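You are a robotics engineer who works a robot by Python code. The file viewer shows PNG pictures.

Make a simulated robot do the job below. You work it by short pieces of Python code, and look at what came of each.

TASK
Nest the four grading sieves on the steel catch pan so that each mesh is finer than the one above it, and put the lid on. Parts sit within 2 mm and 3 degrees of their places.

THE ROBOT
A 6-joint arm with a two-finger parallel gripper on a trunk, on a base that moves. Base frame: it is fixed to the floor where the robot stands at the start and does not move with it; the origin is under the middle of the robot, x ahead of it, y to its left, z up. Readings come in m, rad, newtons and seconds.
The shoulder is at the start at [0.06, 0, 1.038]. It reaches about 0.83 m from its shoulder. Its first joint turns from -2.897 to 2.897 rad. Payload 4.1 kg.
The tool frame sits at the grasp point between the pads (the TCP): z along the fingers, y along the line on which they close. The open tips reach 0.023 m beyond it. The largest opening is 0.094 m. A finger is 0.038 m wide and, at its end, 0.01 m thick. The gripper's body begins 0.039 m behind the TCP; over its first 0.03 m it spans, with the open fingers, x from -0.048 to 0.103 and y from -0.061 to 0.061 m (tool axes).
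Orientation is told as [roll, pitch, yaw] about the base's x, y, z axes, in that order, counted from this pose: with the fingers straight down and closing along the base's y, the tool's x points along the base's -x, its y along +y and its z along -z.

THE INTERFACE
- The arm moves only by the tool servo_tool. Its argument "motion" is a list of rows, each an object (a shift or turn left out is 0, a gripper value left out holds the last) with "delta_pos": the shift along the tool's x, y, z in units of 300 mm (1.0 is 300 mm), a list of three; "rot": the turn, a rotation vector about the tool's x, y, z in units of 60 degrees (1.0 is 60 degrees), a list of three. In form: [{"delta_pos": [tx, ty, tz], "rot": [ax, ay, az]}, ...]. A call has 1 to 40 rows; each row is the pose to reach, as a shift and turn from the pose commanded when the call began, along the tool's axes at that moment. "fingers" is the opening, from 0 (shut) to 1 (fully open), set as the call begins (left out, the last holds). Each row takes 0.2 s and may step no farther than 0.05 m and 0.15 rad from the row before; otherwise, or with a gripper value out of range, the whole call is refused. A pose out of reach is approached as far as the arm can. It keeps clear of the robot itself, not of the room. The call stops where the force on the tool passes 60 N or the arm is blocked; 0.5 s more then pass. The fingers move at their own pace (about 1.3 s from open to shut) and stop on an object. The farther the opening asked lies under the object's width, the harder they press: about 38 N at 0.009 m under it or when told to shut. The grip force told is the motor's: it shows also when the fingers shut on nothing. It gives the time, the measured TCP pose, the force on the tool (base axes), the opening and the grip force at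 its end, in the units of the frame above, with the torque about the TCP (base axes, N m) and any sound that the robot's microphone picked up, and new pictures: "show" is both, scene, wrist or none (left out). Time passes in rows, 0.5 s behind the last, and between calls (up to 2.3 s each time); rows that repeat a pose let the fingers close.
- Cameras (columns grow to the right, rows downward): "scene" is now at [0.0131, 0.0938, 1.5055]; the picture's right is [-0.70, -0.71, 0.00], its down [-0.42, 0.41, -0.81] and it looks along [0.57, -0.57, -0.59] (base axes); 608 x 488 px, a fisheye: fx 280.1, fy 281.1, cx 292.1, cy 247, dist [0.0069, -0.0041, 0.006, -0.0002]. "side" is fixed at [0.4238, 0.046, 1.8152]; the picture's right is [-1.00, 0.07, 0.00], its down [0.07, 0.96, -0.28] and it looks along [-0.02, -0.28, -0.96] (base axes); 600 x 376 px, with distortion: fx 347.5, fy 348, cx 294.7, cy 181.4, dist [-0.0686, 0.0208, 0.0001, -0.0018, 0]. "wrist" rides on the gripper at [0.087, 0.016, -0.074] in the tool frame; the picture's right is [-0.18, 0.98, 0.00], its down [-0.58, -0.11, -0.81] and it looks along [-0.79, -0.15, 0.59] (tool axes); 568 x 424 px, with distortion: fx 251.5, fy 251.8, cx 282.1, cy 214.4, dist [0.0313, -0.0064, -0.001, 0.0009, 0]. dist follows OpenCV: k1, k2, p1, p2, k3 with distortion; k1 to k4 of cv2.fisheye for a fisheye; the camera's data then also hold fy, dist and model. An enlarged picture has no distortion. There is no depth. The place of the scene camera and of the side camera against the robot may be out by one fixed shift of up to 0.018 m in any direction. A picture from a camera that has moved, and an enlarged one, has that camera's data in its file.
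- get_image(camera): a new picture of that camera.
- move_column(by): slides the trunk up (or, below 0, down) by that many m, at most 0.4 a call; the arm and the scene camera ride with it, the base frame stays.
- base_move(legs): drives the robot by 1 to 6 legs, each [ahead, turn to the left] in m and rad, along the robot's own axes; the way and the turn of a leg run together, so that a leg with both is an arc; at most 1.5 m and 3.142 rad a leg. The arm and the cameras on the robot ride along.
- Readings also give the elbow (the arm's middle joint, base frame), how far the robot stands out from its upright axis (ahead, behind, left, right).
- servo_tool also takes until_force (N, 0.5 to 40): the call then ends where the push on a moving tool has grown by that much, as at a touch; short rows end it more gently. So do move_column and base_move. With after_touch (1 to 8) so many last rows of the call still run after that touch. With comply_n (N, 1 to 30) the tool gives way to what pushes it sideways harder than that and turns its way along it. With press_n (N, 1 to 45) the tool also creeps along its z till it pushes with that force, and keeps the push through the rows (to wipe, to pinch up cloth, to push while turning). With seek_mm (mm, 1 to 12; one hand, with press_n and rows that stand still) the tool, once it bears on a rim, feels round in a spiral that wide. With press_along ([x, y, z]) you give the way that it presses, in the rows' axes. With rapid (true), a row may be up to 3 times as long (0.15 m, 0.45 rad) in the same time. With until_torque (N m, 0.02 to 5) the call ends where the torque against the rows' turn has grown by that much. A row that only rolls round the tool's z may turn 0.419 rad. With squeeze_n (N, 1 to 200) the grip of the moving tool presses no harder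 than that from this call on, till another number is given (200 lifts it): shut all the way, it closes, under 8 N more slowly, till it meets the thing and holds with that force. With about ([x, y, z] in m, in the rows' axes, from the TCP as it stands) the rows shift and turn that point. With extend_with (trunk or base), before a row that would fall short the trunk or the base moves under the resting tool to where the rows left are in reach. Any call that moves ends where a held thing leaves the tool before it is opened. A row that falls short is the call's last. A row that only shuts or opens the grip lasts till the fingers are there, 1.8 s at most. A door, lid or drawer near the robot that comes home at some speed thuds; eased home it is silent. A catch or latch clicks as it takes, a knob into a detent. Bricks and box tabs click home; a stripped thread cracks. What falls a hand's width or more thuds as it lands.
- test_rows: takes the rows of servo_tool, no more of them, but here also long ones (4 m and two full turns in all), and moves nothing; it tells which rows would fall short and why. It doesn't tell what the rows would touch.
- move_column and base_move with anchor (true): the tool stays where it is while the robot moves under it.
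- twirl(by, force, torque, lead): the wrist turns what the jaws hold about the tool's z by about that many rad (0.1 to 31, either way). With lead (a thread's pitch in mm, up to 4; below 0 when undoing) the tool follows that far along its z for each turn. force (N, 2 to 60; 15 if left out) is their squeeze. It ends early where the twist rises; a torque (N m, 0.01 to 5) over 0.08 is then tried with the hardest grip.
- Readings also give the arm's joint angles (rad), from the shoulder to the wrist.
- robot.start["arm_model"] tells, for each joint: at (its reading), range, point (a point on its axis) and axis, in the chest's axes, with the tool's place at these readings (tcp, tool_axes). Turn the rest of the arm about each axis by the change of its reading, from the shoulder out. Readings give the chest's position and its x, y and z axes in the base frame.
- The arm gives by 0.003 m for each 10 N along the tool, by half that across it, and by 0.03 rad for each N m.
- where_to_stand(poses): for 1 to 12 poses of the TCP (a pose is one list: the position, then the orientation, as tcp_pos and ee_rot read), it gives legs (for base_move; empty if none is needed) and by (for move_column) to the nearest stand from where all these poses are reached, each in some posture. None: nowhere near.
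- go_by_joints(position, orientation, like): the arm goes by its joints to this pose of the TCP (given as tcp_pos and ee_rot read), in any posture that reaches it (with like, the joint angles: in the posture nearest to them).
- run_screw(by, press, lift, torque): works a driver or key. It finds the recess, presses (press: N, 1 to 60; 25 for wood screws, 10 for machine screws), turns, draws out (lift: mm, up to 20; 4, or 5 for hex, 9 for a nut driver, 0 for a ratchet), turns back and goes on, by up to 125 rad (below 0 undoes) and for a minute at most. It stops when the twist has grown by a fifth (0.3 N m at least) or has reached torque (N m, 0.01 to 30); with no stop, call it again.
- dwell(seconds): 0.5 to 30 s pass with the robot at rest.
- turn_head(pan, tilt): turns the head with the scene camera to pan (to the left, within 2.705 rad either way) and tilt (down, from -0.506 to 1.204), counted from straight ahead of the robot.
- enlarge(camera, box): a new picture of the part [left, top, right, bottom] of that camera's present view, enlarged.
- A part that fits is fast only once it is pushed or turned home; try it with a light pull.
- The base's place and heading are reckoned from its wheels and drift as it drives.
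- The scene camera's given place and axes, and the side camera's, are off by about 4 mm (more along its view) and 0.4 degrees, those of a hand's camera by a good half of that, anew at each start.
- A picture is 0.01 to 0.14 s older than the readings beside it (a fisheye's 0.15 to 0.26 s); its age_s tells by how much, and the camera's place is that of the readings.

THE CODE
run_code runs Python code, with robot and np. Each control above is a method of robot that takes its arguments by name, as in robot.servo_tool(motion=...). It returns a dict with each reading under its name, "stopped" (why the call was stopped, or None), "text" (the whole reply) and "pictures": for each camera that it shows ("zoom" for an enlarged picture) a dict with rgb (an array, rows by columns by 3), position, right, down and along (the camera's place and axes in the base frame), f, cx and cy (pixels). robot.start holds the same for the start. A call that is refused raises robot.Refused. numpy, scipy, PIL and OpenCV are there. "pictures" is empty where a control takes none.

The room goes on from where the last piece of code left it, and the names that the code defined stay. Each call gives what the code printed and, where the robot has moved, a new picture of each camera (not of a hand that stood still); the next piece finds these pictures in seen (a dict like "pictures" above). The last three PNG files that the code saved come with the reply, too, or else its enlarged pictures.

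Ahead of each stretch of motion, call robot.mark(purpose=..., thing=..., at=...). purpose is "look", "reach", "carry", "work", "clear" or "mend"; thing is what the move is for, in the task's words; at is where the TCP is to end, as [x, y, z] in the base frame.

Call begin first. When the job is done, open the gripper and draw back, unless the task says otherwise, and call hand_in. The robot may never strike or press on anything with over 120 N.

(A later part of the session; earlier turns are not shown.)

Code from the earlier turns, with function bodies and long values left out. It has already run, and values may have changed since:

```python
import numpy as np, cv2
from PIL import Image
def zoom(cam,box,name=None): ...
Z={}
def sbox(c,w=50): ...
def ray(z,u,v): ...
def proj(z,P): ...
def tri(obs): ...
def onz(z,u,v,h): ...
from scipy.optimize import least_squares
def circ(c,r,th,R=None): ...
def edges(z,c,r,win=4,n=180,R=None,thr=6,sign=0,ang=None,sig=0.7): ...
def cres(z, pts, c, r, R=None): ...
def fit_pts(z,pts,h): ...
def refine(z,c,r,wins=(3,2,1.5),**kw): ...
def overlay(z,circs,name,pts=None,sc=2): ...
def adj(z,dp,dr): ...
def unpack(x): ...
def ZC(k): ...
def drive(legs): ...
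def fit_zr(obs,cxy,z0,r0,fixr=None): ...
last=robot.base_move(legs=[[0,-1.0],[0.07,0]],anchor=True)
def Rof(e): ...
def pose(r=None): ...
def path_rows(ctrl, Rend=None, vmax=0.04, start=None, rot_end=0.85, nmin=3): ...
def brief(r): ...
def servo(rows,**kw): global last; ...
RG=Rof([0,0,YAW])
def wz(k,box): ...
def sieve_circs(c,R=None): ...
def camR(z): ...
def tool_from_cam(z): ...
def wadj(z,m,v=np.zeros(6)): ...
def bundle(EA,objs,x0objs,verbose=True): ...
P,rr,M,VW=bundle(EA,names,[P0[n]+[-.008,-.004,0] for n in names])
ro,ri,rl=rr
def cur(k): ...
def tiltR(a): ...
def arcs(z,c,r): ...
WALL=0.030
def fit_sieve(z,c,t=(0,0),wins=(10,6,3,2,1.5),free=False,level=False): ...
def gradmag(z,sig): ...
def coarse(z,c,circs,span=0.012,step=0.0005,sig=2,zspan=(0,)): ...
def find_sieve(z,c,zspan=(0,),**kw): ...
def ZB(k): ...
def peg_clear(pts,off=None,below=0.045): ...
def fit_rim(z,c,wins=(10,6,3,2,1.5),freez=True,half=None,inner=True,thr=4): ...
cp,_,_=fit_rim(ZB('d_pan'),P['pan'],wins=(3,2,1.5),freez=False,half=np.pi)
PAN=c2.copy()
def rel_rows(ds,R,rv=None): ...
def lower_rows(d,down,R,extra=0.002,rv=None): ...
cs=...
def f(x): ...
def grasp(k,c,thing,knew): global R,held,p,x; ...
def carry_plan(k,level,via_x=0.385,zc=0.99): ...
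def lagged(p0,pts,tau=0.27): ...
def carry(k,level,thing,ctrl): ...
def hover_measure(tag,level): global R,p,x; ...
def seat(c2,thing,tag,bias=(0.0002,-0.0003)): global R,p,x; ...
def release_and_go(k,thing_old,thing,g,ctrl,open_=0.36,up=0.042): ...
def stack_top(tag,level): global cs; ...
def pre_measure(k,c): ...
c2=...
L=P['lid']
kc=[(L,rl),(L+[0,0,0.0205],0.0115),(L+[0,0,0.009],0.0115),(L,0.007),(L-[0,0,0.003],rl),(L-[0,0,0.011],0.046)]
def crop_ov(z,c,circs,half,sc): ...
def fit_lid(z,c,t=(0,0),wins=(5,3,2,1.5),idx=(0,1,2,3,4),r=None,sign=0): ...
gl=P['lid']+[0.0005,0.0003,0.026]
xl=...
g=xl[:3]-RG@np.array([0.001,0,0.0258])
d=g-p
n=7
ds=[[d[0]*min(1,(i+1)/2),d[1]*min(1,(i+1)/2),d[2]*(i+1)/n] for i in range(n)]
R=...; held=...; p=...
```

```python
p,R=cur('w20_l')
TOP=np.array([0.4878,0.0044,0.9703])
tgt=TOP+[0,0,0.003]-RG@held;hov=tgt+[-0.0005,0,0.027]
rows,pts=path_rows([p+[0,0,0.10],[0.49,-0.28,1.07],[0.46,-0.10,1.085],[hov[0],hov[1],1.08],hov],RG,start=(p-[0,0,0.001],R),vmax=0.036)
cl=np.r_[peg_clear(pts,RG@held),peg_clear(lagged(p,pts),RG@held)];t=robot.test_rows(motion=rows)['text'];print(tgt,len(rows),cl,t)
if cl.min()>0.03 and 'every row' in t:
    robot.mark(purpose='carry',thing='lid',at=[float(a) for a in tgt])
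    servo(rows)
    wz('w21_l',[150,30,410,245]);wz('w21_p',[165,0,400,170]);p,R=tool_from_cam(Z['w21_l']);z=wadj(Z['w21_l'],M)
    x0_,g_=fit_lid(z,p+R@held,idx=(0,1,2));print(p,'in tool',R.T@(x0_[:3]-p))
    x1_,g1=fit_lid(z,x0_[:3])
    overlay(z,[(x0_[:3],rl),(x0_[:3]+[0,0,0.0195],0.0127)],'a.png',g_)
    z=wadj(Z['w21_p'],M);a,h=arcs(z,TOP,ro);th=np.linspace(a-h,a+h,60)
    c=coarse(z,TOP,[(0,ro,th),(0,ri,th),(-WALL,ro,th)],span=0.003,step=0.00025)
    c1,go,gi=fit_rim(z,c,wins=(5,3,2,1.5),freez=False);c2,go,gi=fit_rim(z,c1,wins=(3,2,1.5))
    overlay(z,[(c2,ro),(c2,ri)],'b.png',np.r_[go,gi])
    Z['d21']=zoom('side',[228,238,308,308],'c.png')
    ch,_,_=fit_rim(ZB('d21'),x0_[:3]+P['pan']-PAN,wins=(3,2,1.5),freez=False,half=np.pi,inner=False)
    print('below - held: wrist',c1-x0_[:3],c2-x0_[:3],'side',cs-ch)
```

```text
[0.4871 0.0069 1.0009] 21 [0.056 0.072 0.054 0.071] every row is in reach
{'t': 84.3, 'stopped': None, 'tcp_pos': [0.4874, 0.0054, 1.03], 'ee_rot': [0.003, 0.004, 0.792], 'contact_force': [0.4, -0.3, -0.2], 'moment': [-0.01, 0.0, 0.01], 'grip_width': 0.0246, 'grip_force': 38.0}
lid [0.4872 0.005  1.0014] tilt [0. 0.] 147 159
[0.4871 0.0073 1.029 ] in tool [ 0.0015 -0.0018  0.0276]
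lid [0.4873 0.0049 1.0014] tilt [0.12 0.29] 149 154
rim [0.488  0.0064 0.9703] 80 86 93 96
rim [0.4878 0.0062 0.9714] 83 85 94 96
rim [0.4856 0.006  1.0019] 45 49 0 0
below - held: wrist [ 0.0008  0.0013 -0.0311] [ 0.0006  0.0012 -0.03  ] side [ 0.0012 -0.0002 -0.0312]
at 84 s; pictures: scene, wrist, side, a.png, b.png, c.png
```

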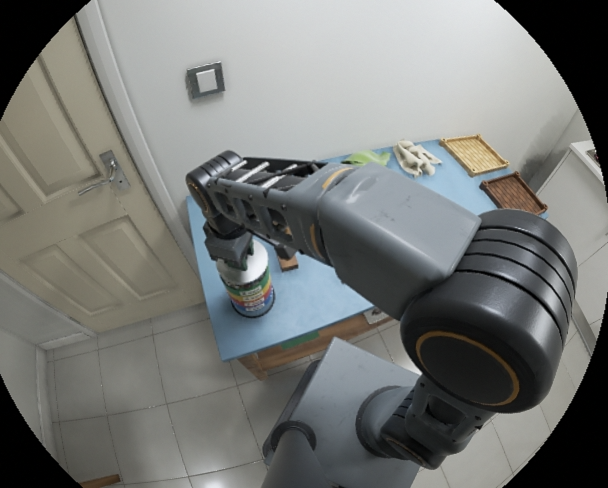

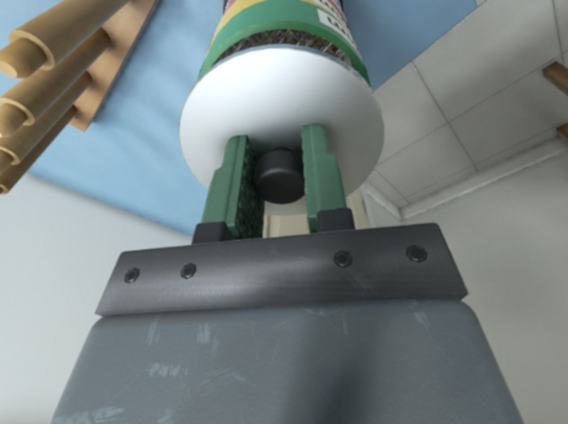

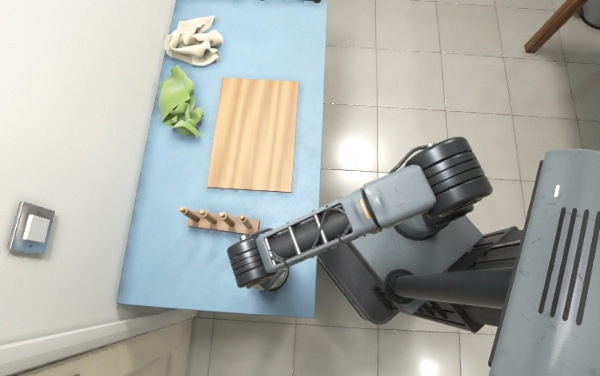

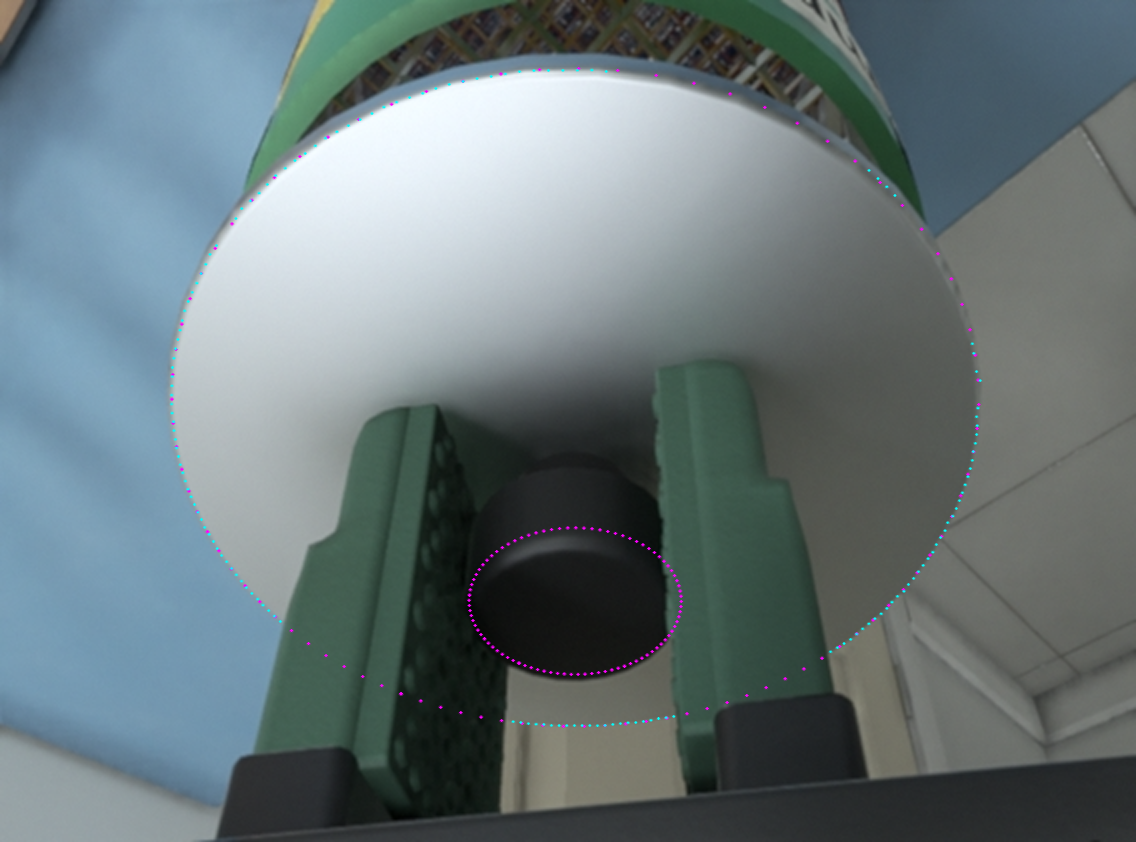

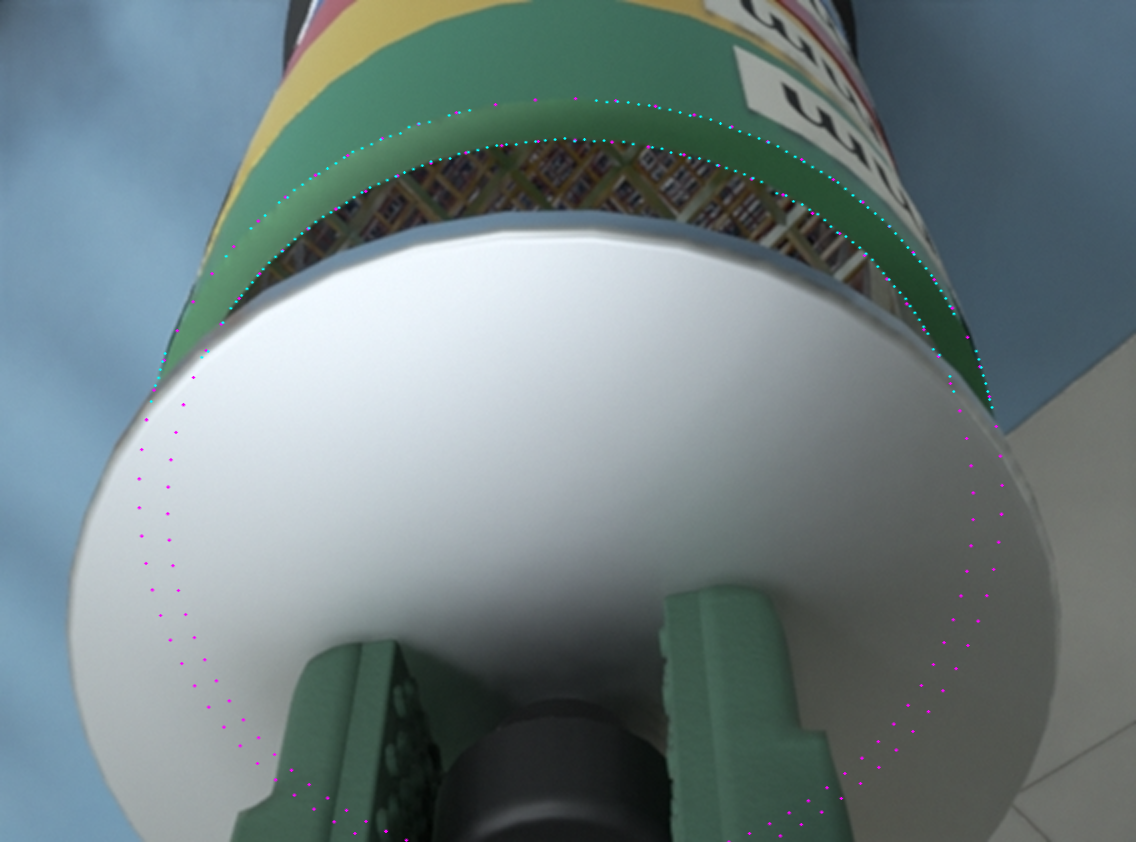

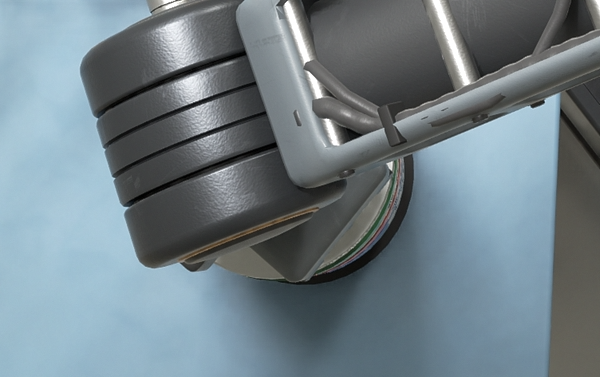

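```python
def fit_lid2(z,c):
    y=np.r_[c,0.003]
    for w in(3,2,1.5):
        a,h=arcs(z,y[:3],ro)
        pn=edges(z,y[:3]-[0,0,y[3]],ro,w,ang=(a-h,a+h),n=100);pf=edges(z,y[:3]-[0,0,0.0007],ro,w,ang=(a+h,a+2*np.pi-h),n=160)
        s=least_squares(lambda y:np.r_[cres(z,pn,y[:3]-[0,0,y[3]],ro),cres(z,pf,y[:3]-[0,0,0.0007],ro),(y[3]-0.0035)/0.002],y,loss='cauchy',f_scale=.5,x_scale=1e-3);y=s.x
    print('lid outline',y,(np.abs(s.fun)<1).sum(),len(s.fun));return y
y=fit_lid2(wadj(Z['w21_l'],M),x0_[:3])
d=(c1+c2)/2-y[:3];print(d)
if np.linalg.norm(d[:2])<0.003:
    down=-d[2]-0.0035
    robot.mark(purpose='carry',thing='lid',at=[float(a) for a in p+[d[0],d[1],-down]])
    servo(lower_rows(d,down,R,extra=0.004),until_force=8)
    wz('w22_l',[150,20,410,235]);p,R=tool_from_cam(Z['w22_l']);z=wadj(Z['w22_l'],M)
    y2=fit_lid2(z,p+R@held);print('lid - rim',y2[:3]-(c1+c2)/2)
    overlay(z,[],'a.png',sc=1.5)
    zoom('scene',[205,235,295,325],'b.png')
```

```text
lid outline [0.4877 0.0054 1.0011 0.0036] 172 188
[ 0.0002  0.0009 -0.0303]
{'t': 86.8, 'stopped': "stopped in row 8: the force on the tool changed by as much as was asked; the commanded pose now lies on the row's line, as far along as the tool got", 'tcp_pos': [0.4871, 0.0072, 1.0021], 'ee_rot': [0.001, 0.002, 0.791], 'contact_force': [-0.1, 0.8, 1.8], 'moment': [-0.02, -0.07, -0.01], 'grip_width': 0.0246, 'grip_force': 37.6}
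["stopped in row 8: the force on the tool changed by as much as was asked; the commanded pose now lies on the row's line, as far along as the tool got"]
lid outline [0.4882 0.0052 0.9732 0.0041] 180 191
lid - rim [ 0.0003 -0.001   0.0023]
at 87 s; pictures: scene, wrist, side, a.png, b.png
```

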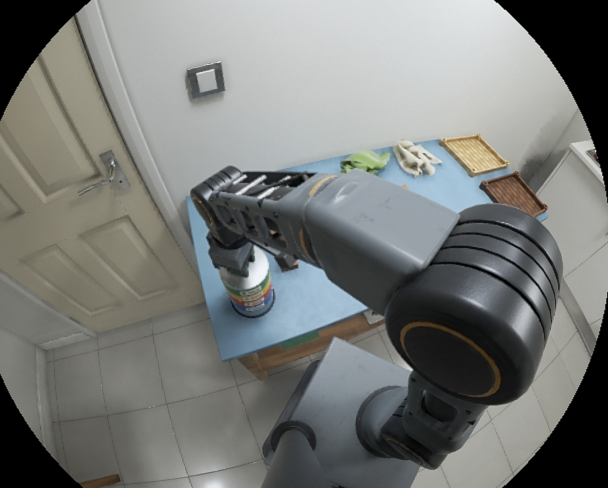

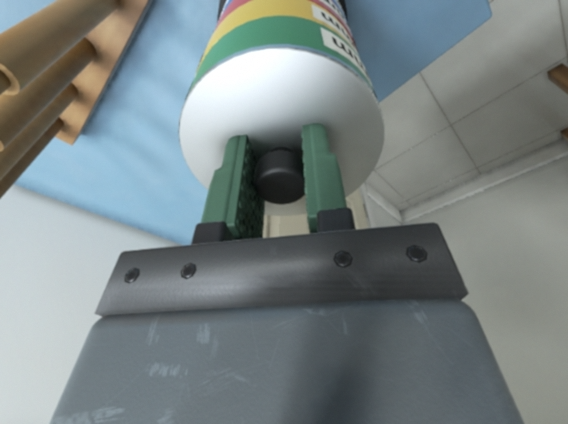

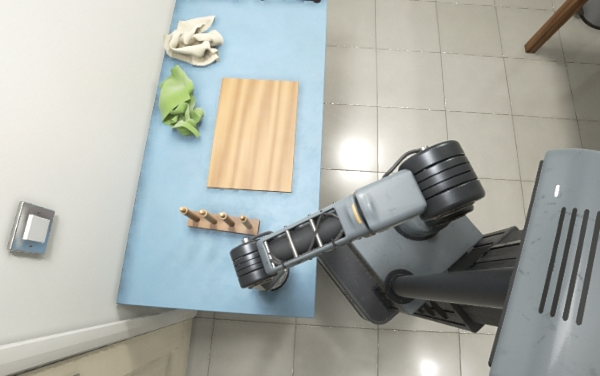

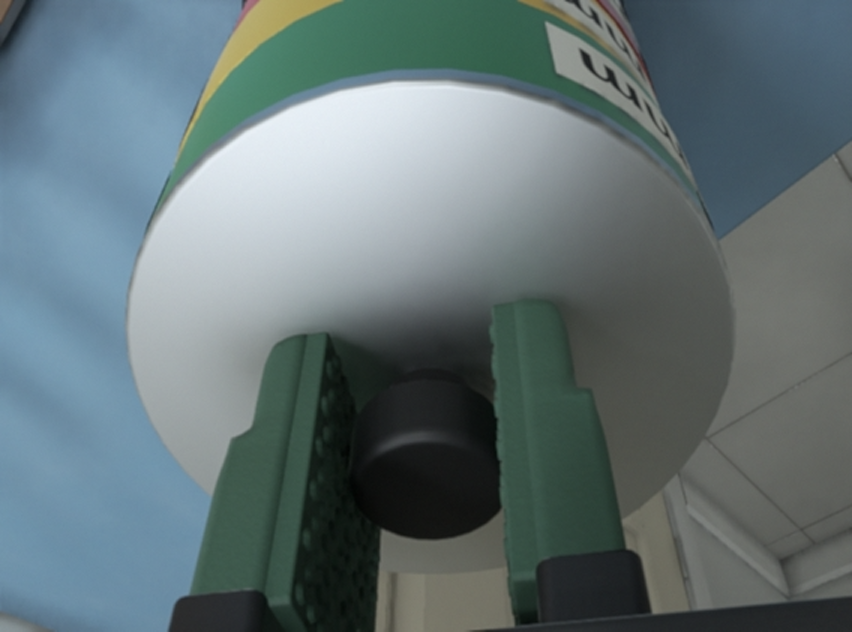

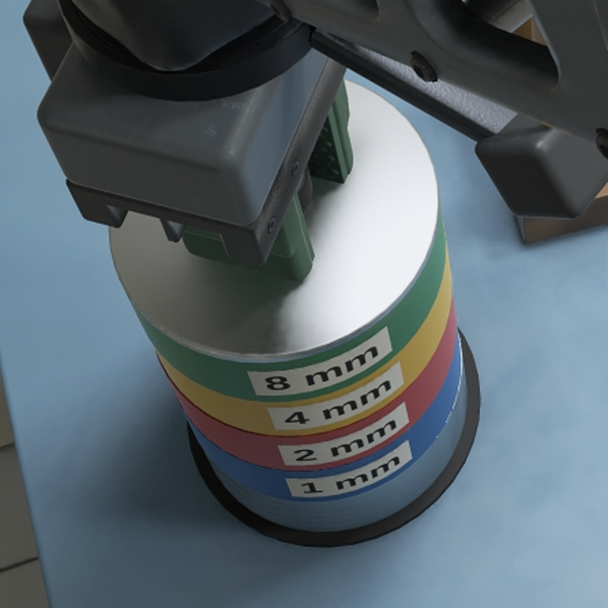

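```python
p,R=cur('w22_l');end=np.array([0.39,-0.075,1.08])
rows,pts=path_rows([p+[0,0,0.045],p+[-0.005,-0.005,0.078],end],None,start=(p,R),vmax=0.035)
print(len(rows),peg_clear(pts),robot.test_rows(motion=rows)['text'])
robot.mark(purpose='clear',thing='lid',at=[float(a) for a in end])
servo([{}],fingers=0.5)
servo(rows,fingers=1.0)
wz('w23',[170,10,400,245]);Z['d23']=zoom('side',[228,238,308,308])
z=wadj(Z['w23'],M)
c=coarse(z,y2[:3],[(0,ro,np.linspace(0,2*np.pi,120))],span=0.004,step=0.00025)
y3=fit_lid2(z,c);xt,_=fit_lid(z,y3[:3],wins=(2,1.5))
overlay(z,[(y3[:3]-[0,0,0.0035+WALL*i],ro) for i in range(5)],'a.png')
ch,_,_=fit_rim(ZB('d23'),P['pan']+[0,0,0.1225],wins=(3,2,1.5),freez=False,half=np.pi,inner=False);print('lid - pan (side)',ch-cp)
ch,_,_=fit_rim(ZB('d23'),ch,wins=(2,1.5),half=np.pi,inner=False);print('free height',ch-cp)
overlay(ZB('d23'),[],'b.png',sc=1)
zoom('scene',[205,235,295,325],'c.png')
```

```text
10 [0.07] every row is in reach
{'t': 87.6, 'stopped': None, 'tcp_pos': [0.4872, 0.0074, 1.0021], 'ee_rot': [0.001, 0.002, 0.791], 'contact_force': [-0.1, 0.6, -0.2], 'moment': [0.0, 0.0, -0.02], 'grip_width': 0.0473, 'grip_force': 0.1}
['mean force: [0.25, -0.14, 0.56]']
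{'t': 90.0, 'stopped': None, 'tcp_pos': [0.3907, -0.0749, 1.0811], 'ee_rot': [0.001, 0.0, 0.791], 'contact_force': [-0.7, 0.7, -0.1], 'moment': [0.0, 0.0, 0.02], 'grip_width': 0.0942, 'grip_force': 0.0}
lid outline [0.4876 0.005  0.9728 0.003 ] 165 181
lid [0.4859 0.0037 0.9739] tilt [-0.02  0.11] 200 203
rim [0.4874 0.0053 0.9732] 64 73 0 0
lid - pan (side) [ 0.0003 -0.0004  0.1225]
rim [0.4876 0.005  0.9612] 120 120 0 0
free height [ 0.0005 -0.0007  0.1106]
at 90 s; pictures: scene, wrist, side, a.png, b.png, c.png
```

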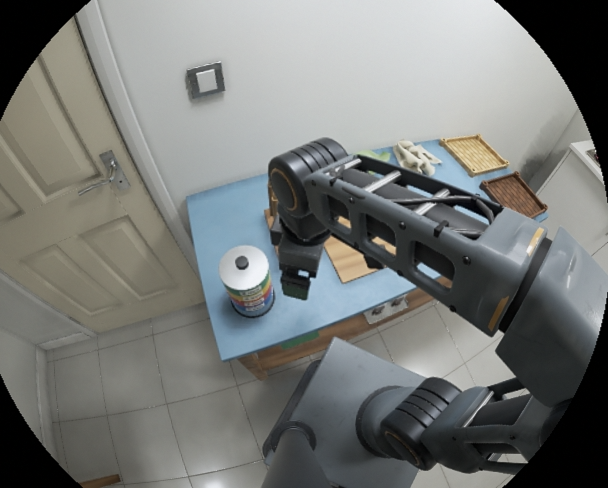

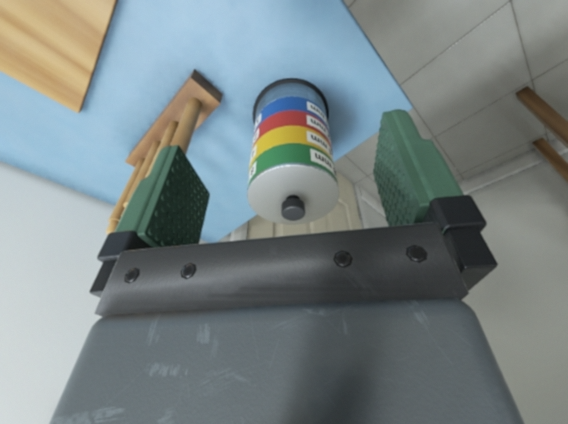

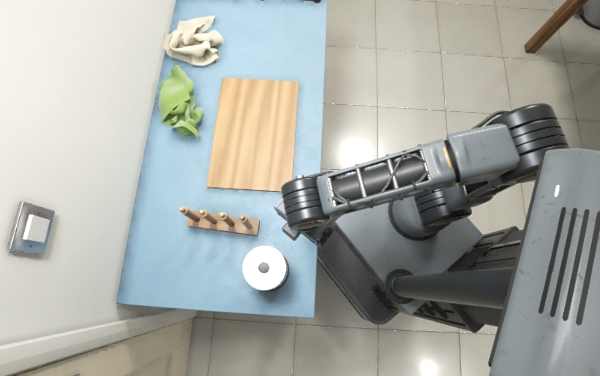

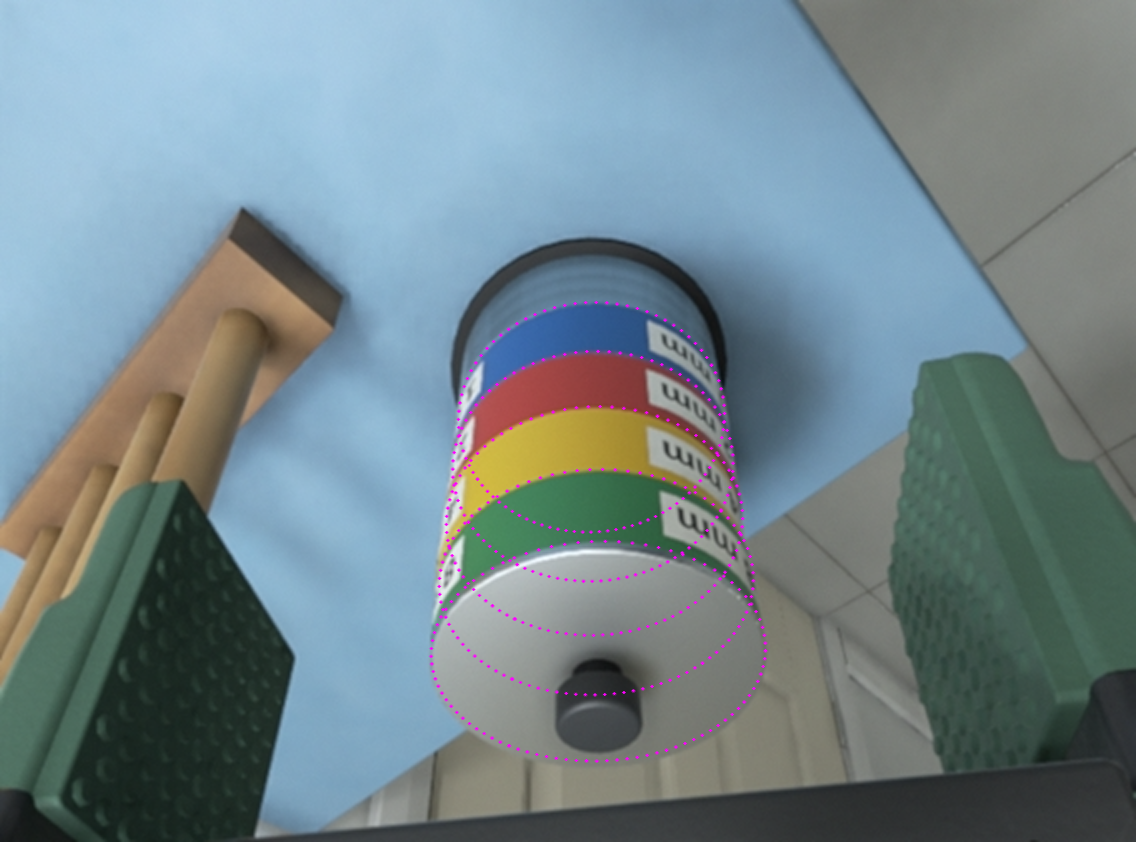

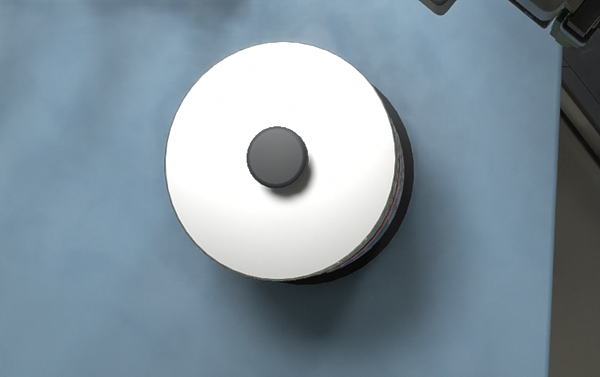

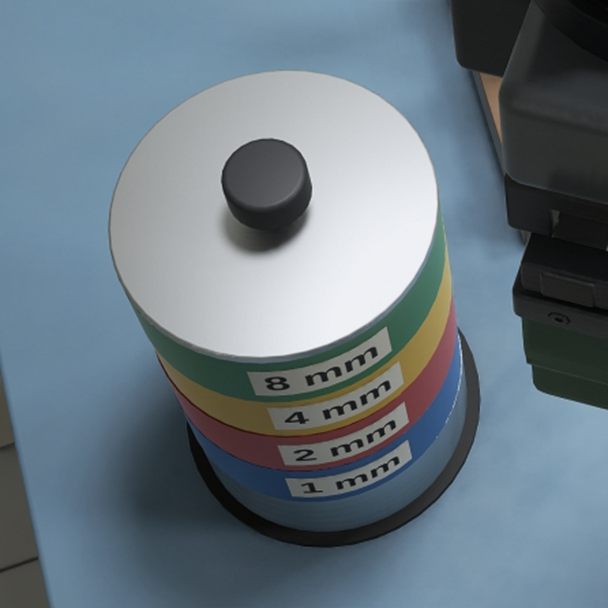

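Request:
hand_in()

```text
Handed in.
```

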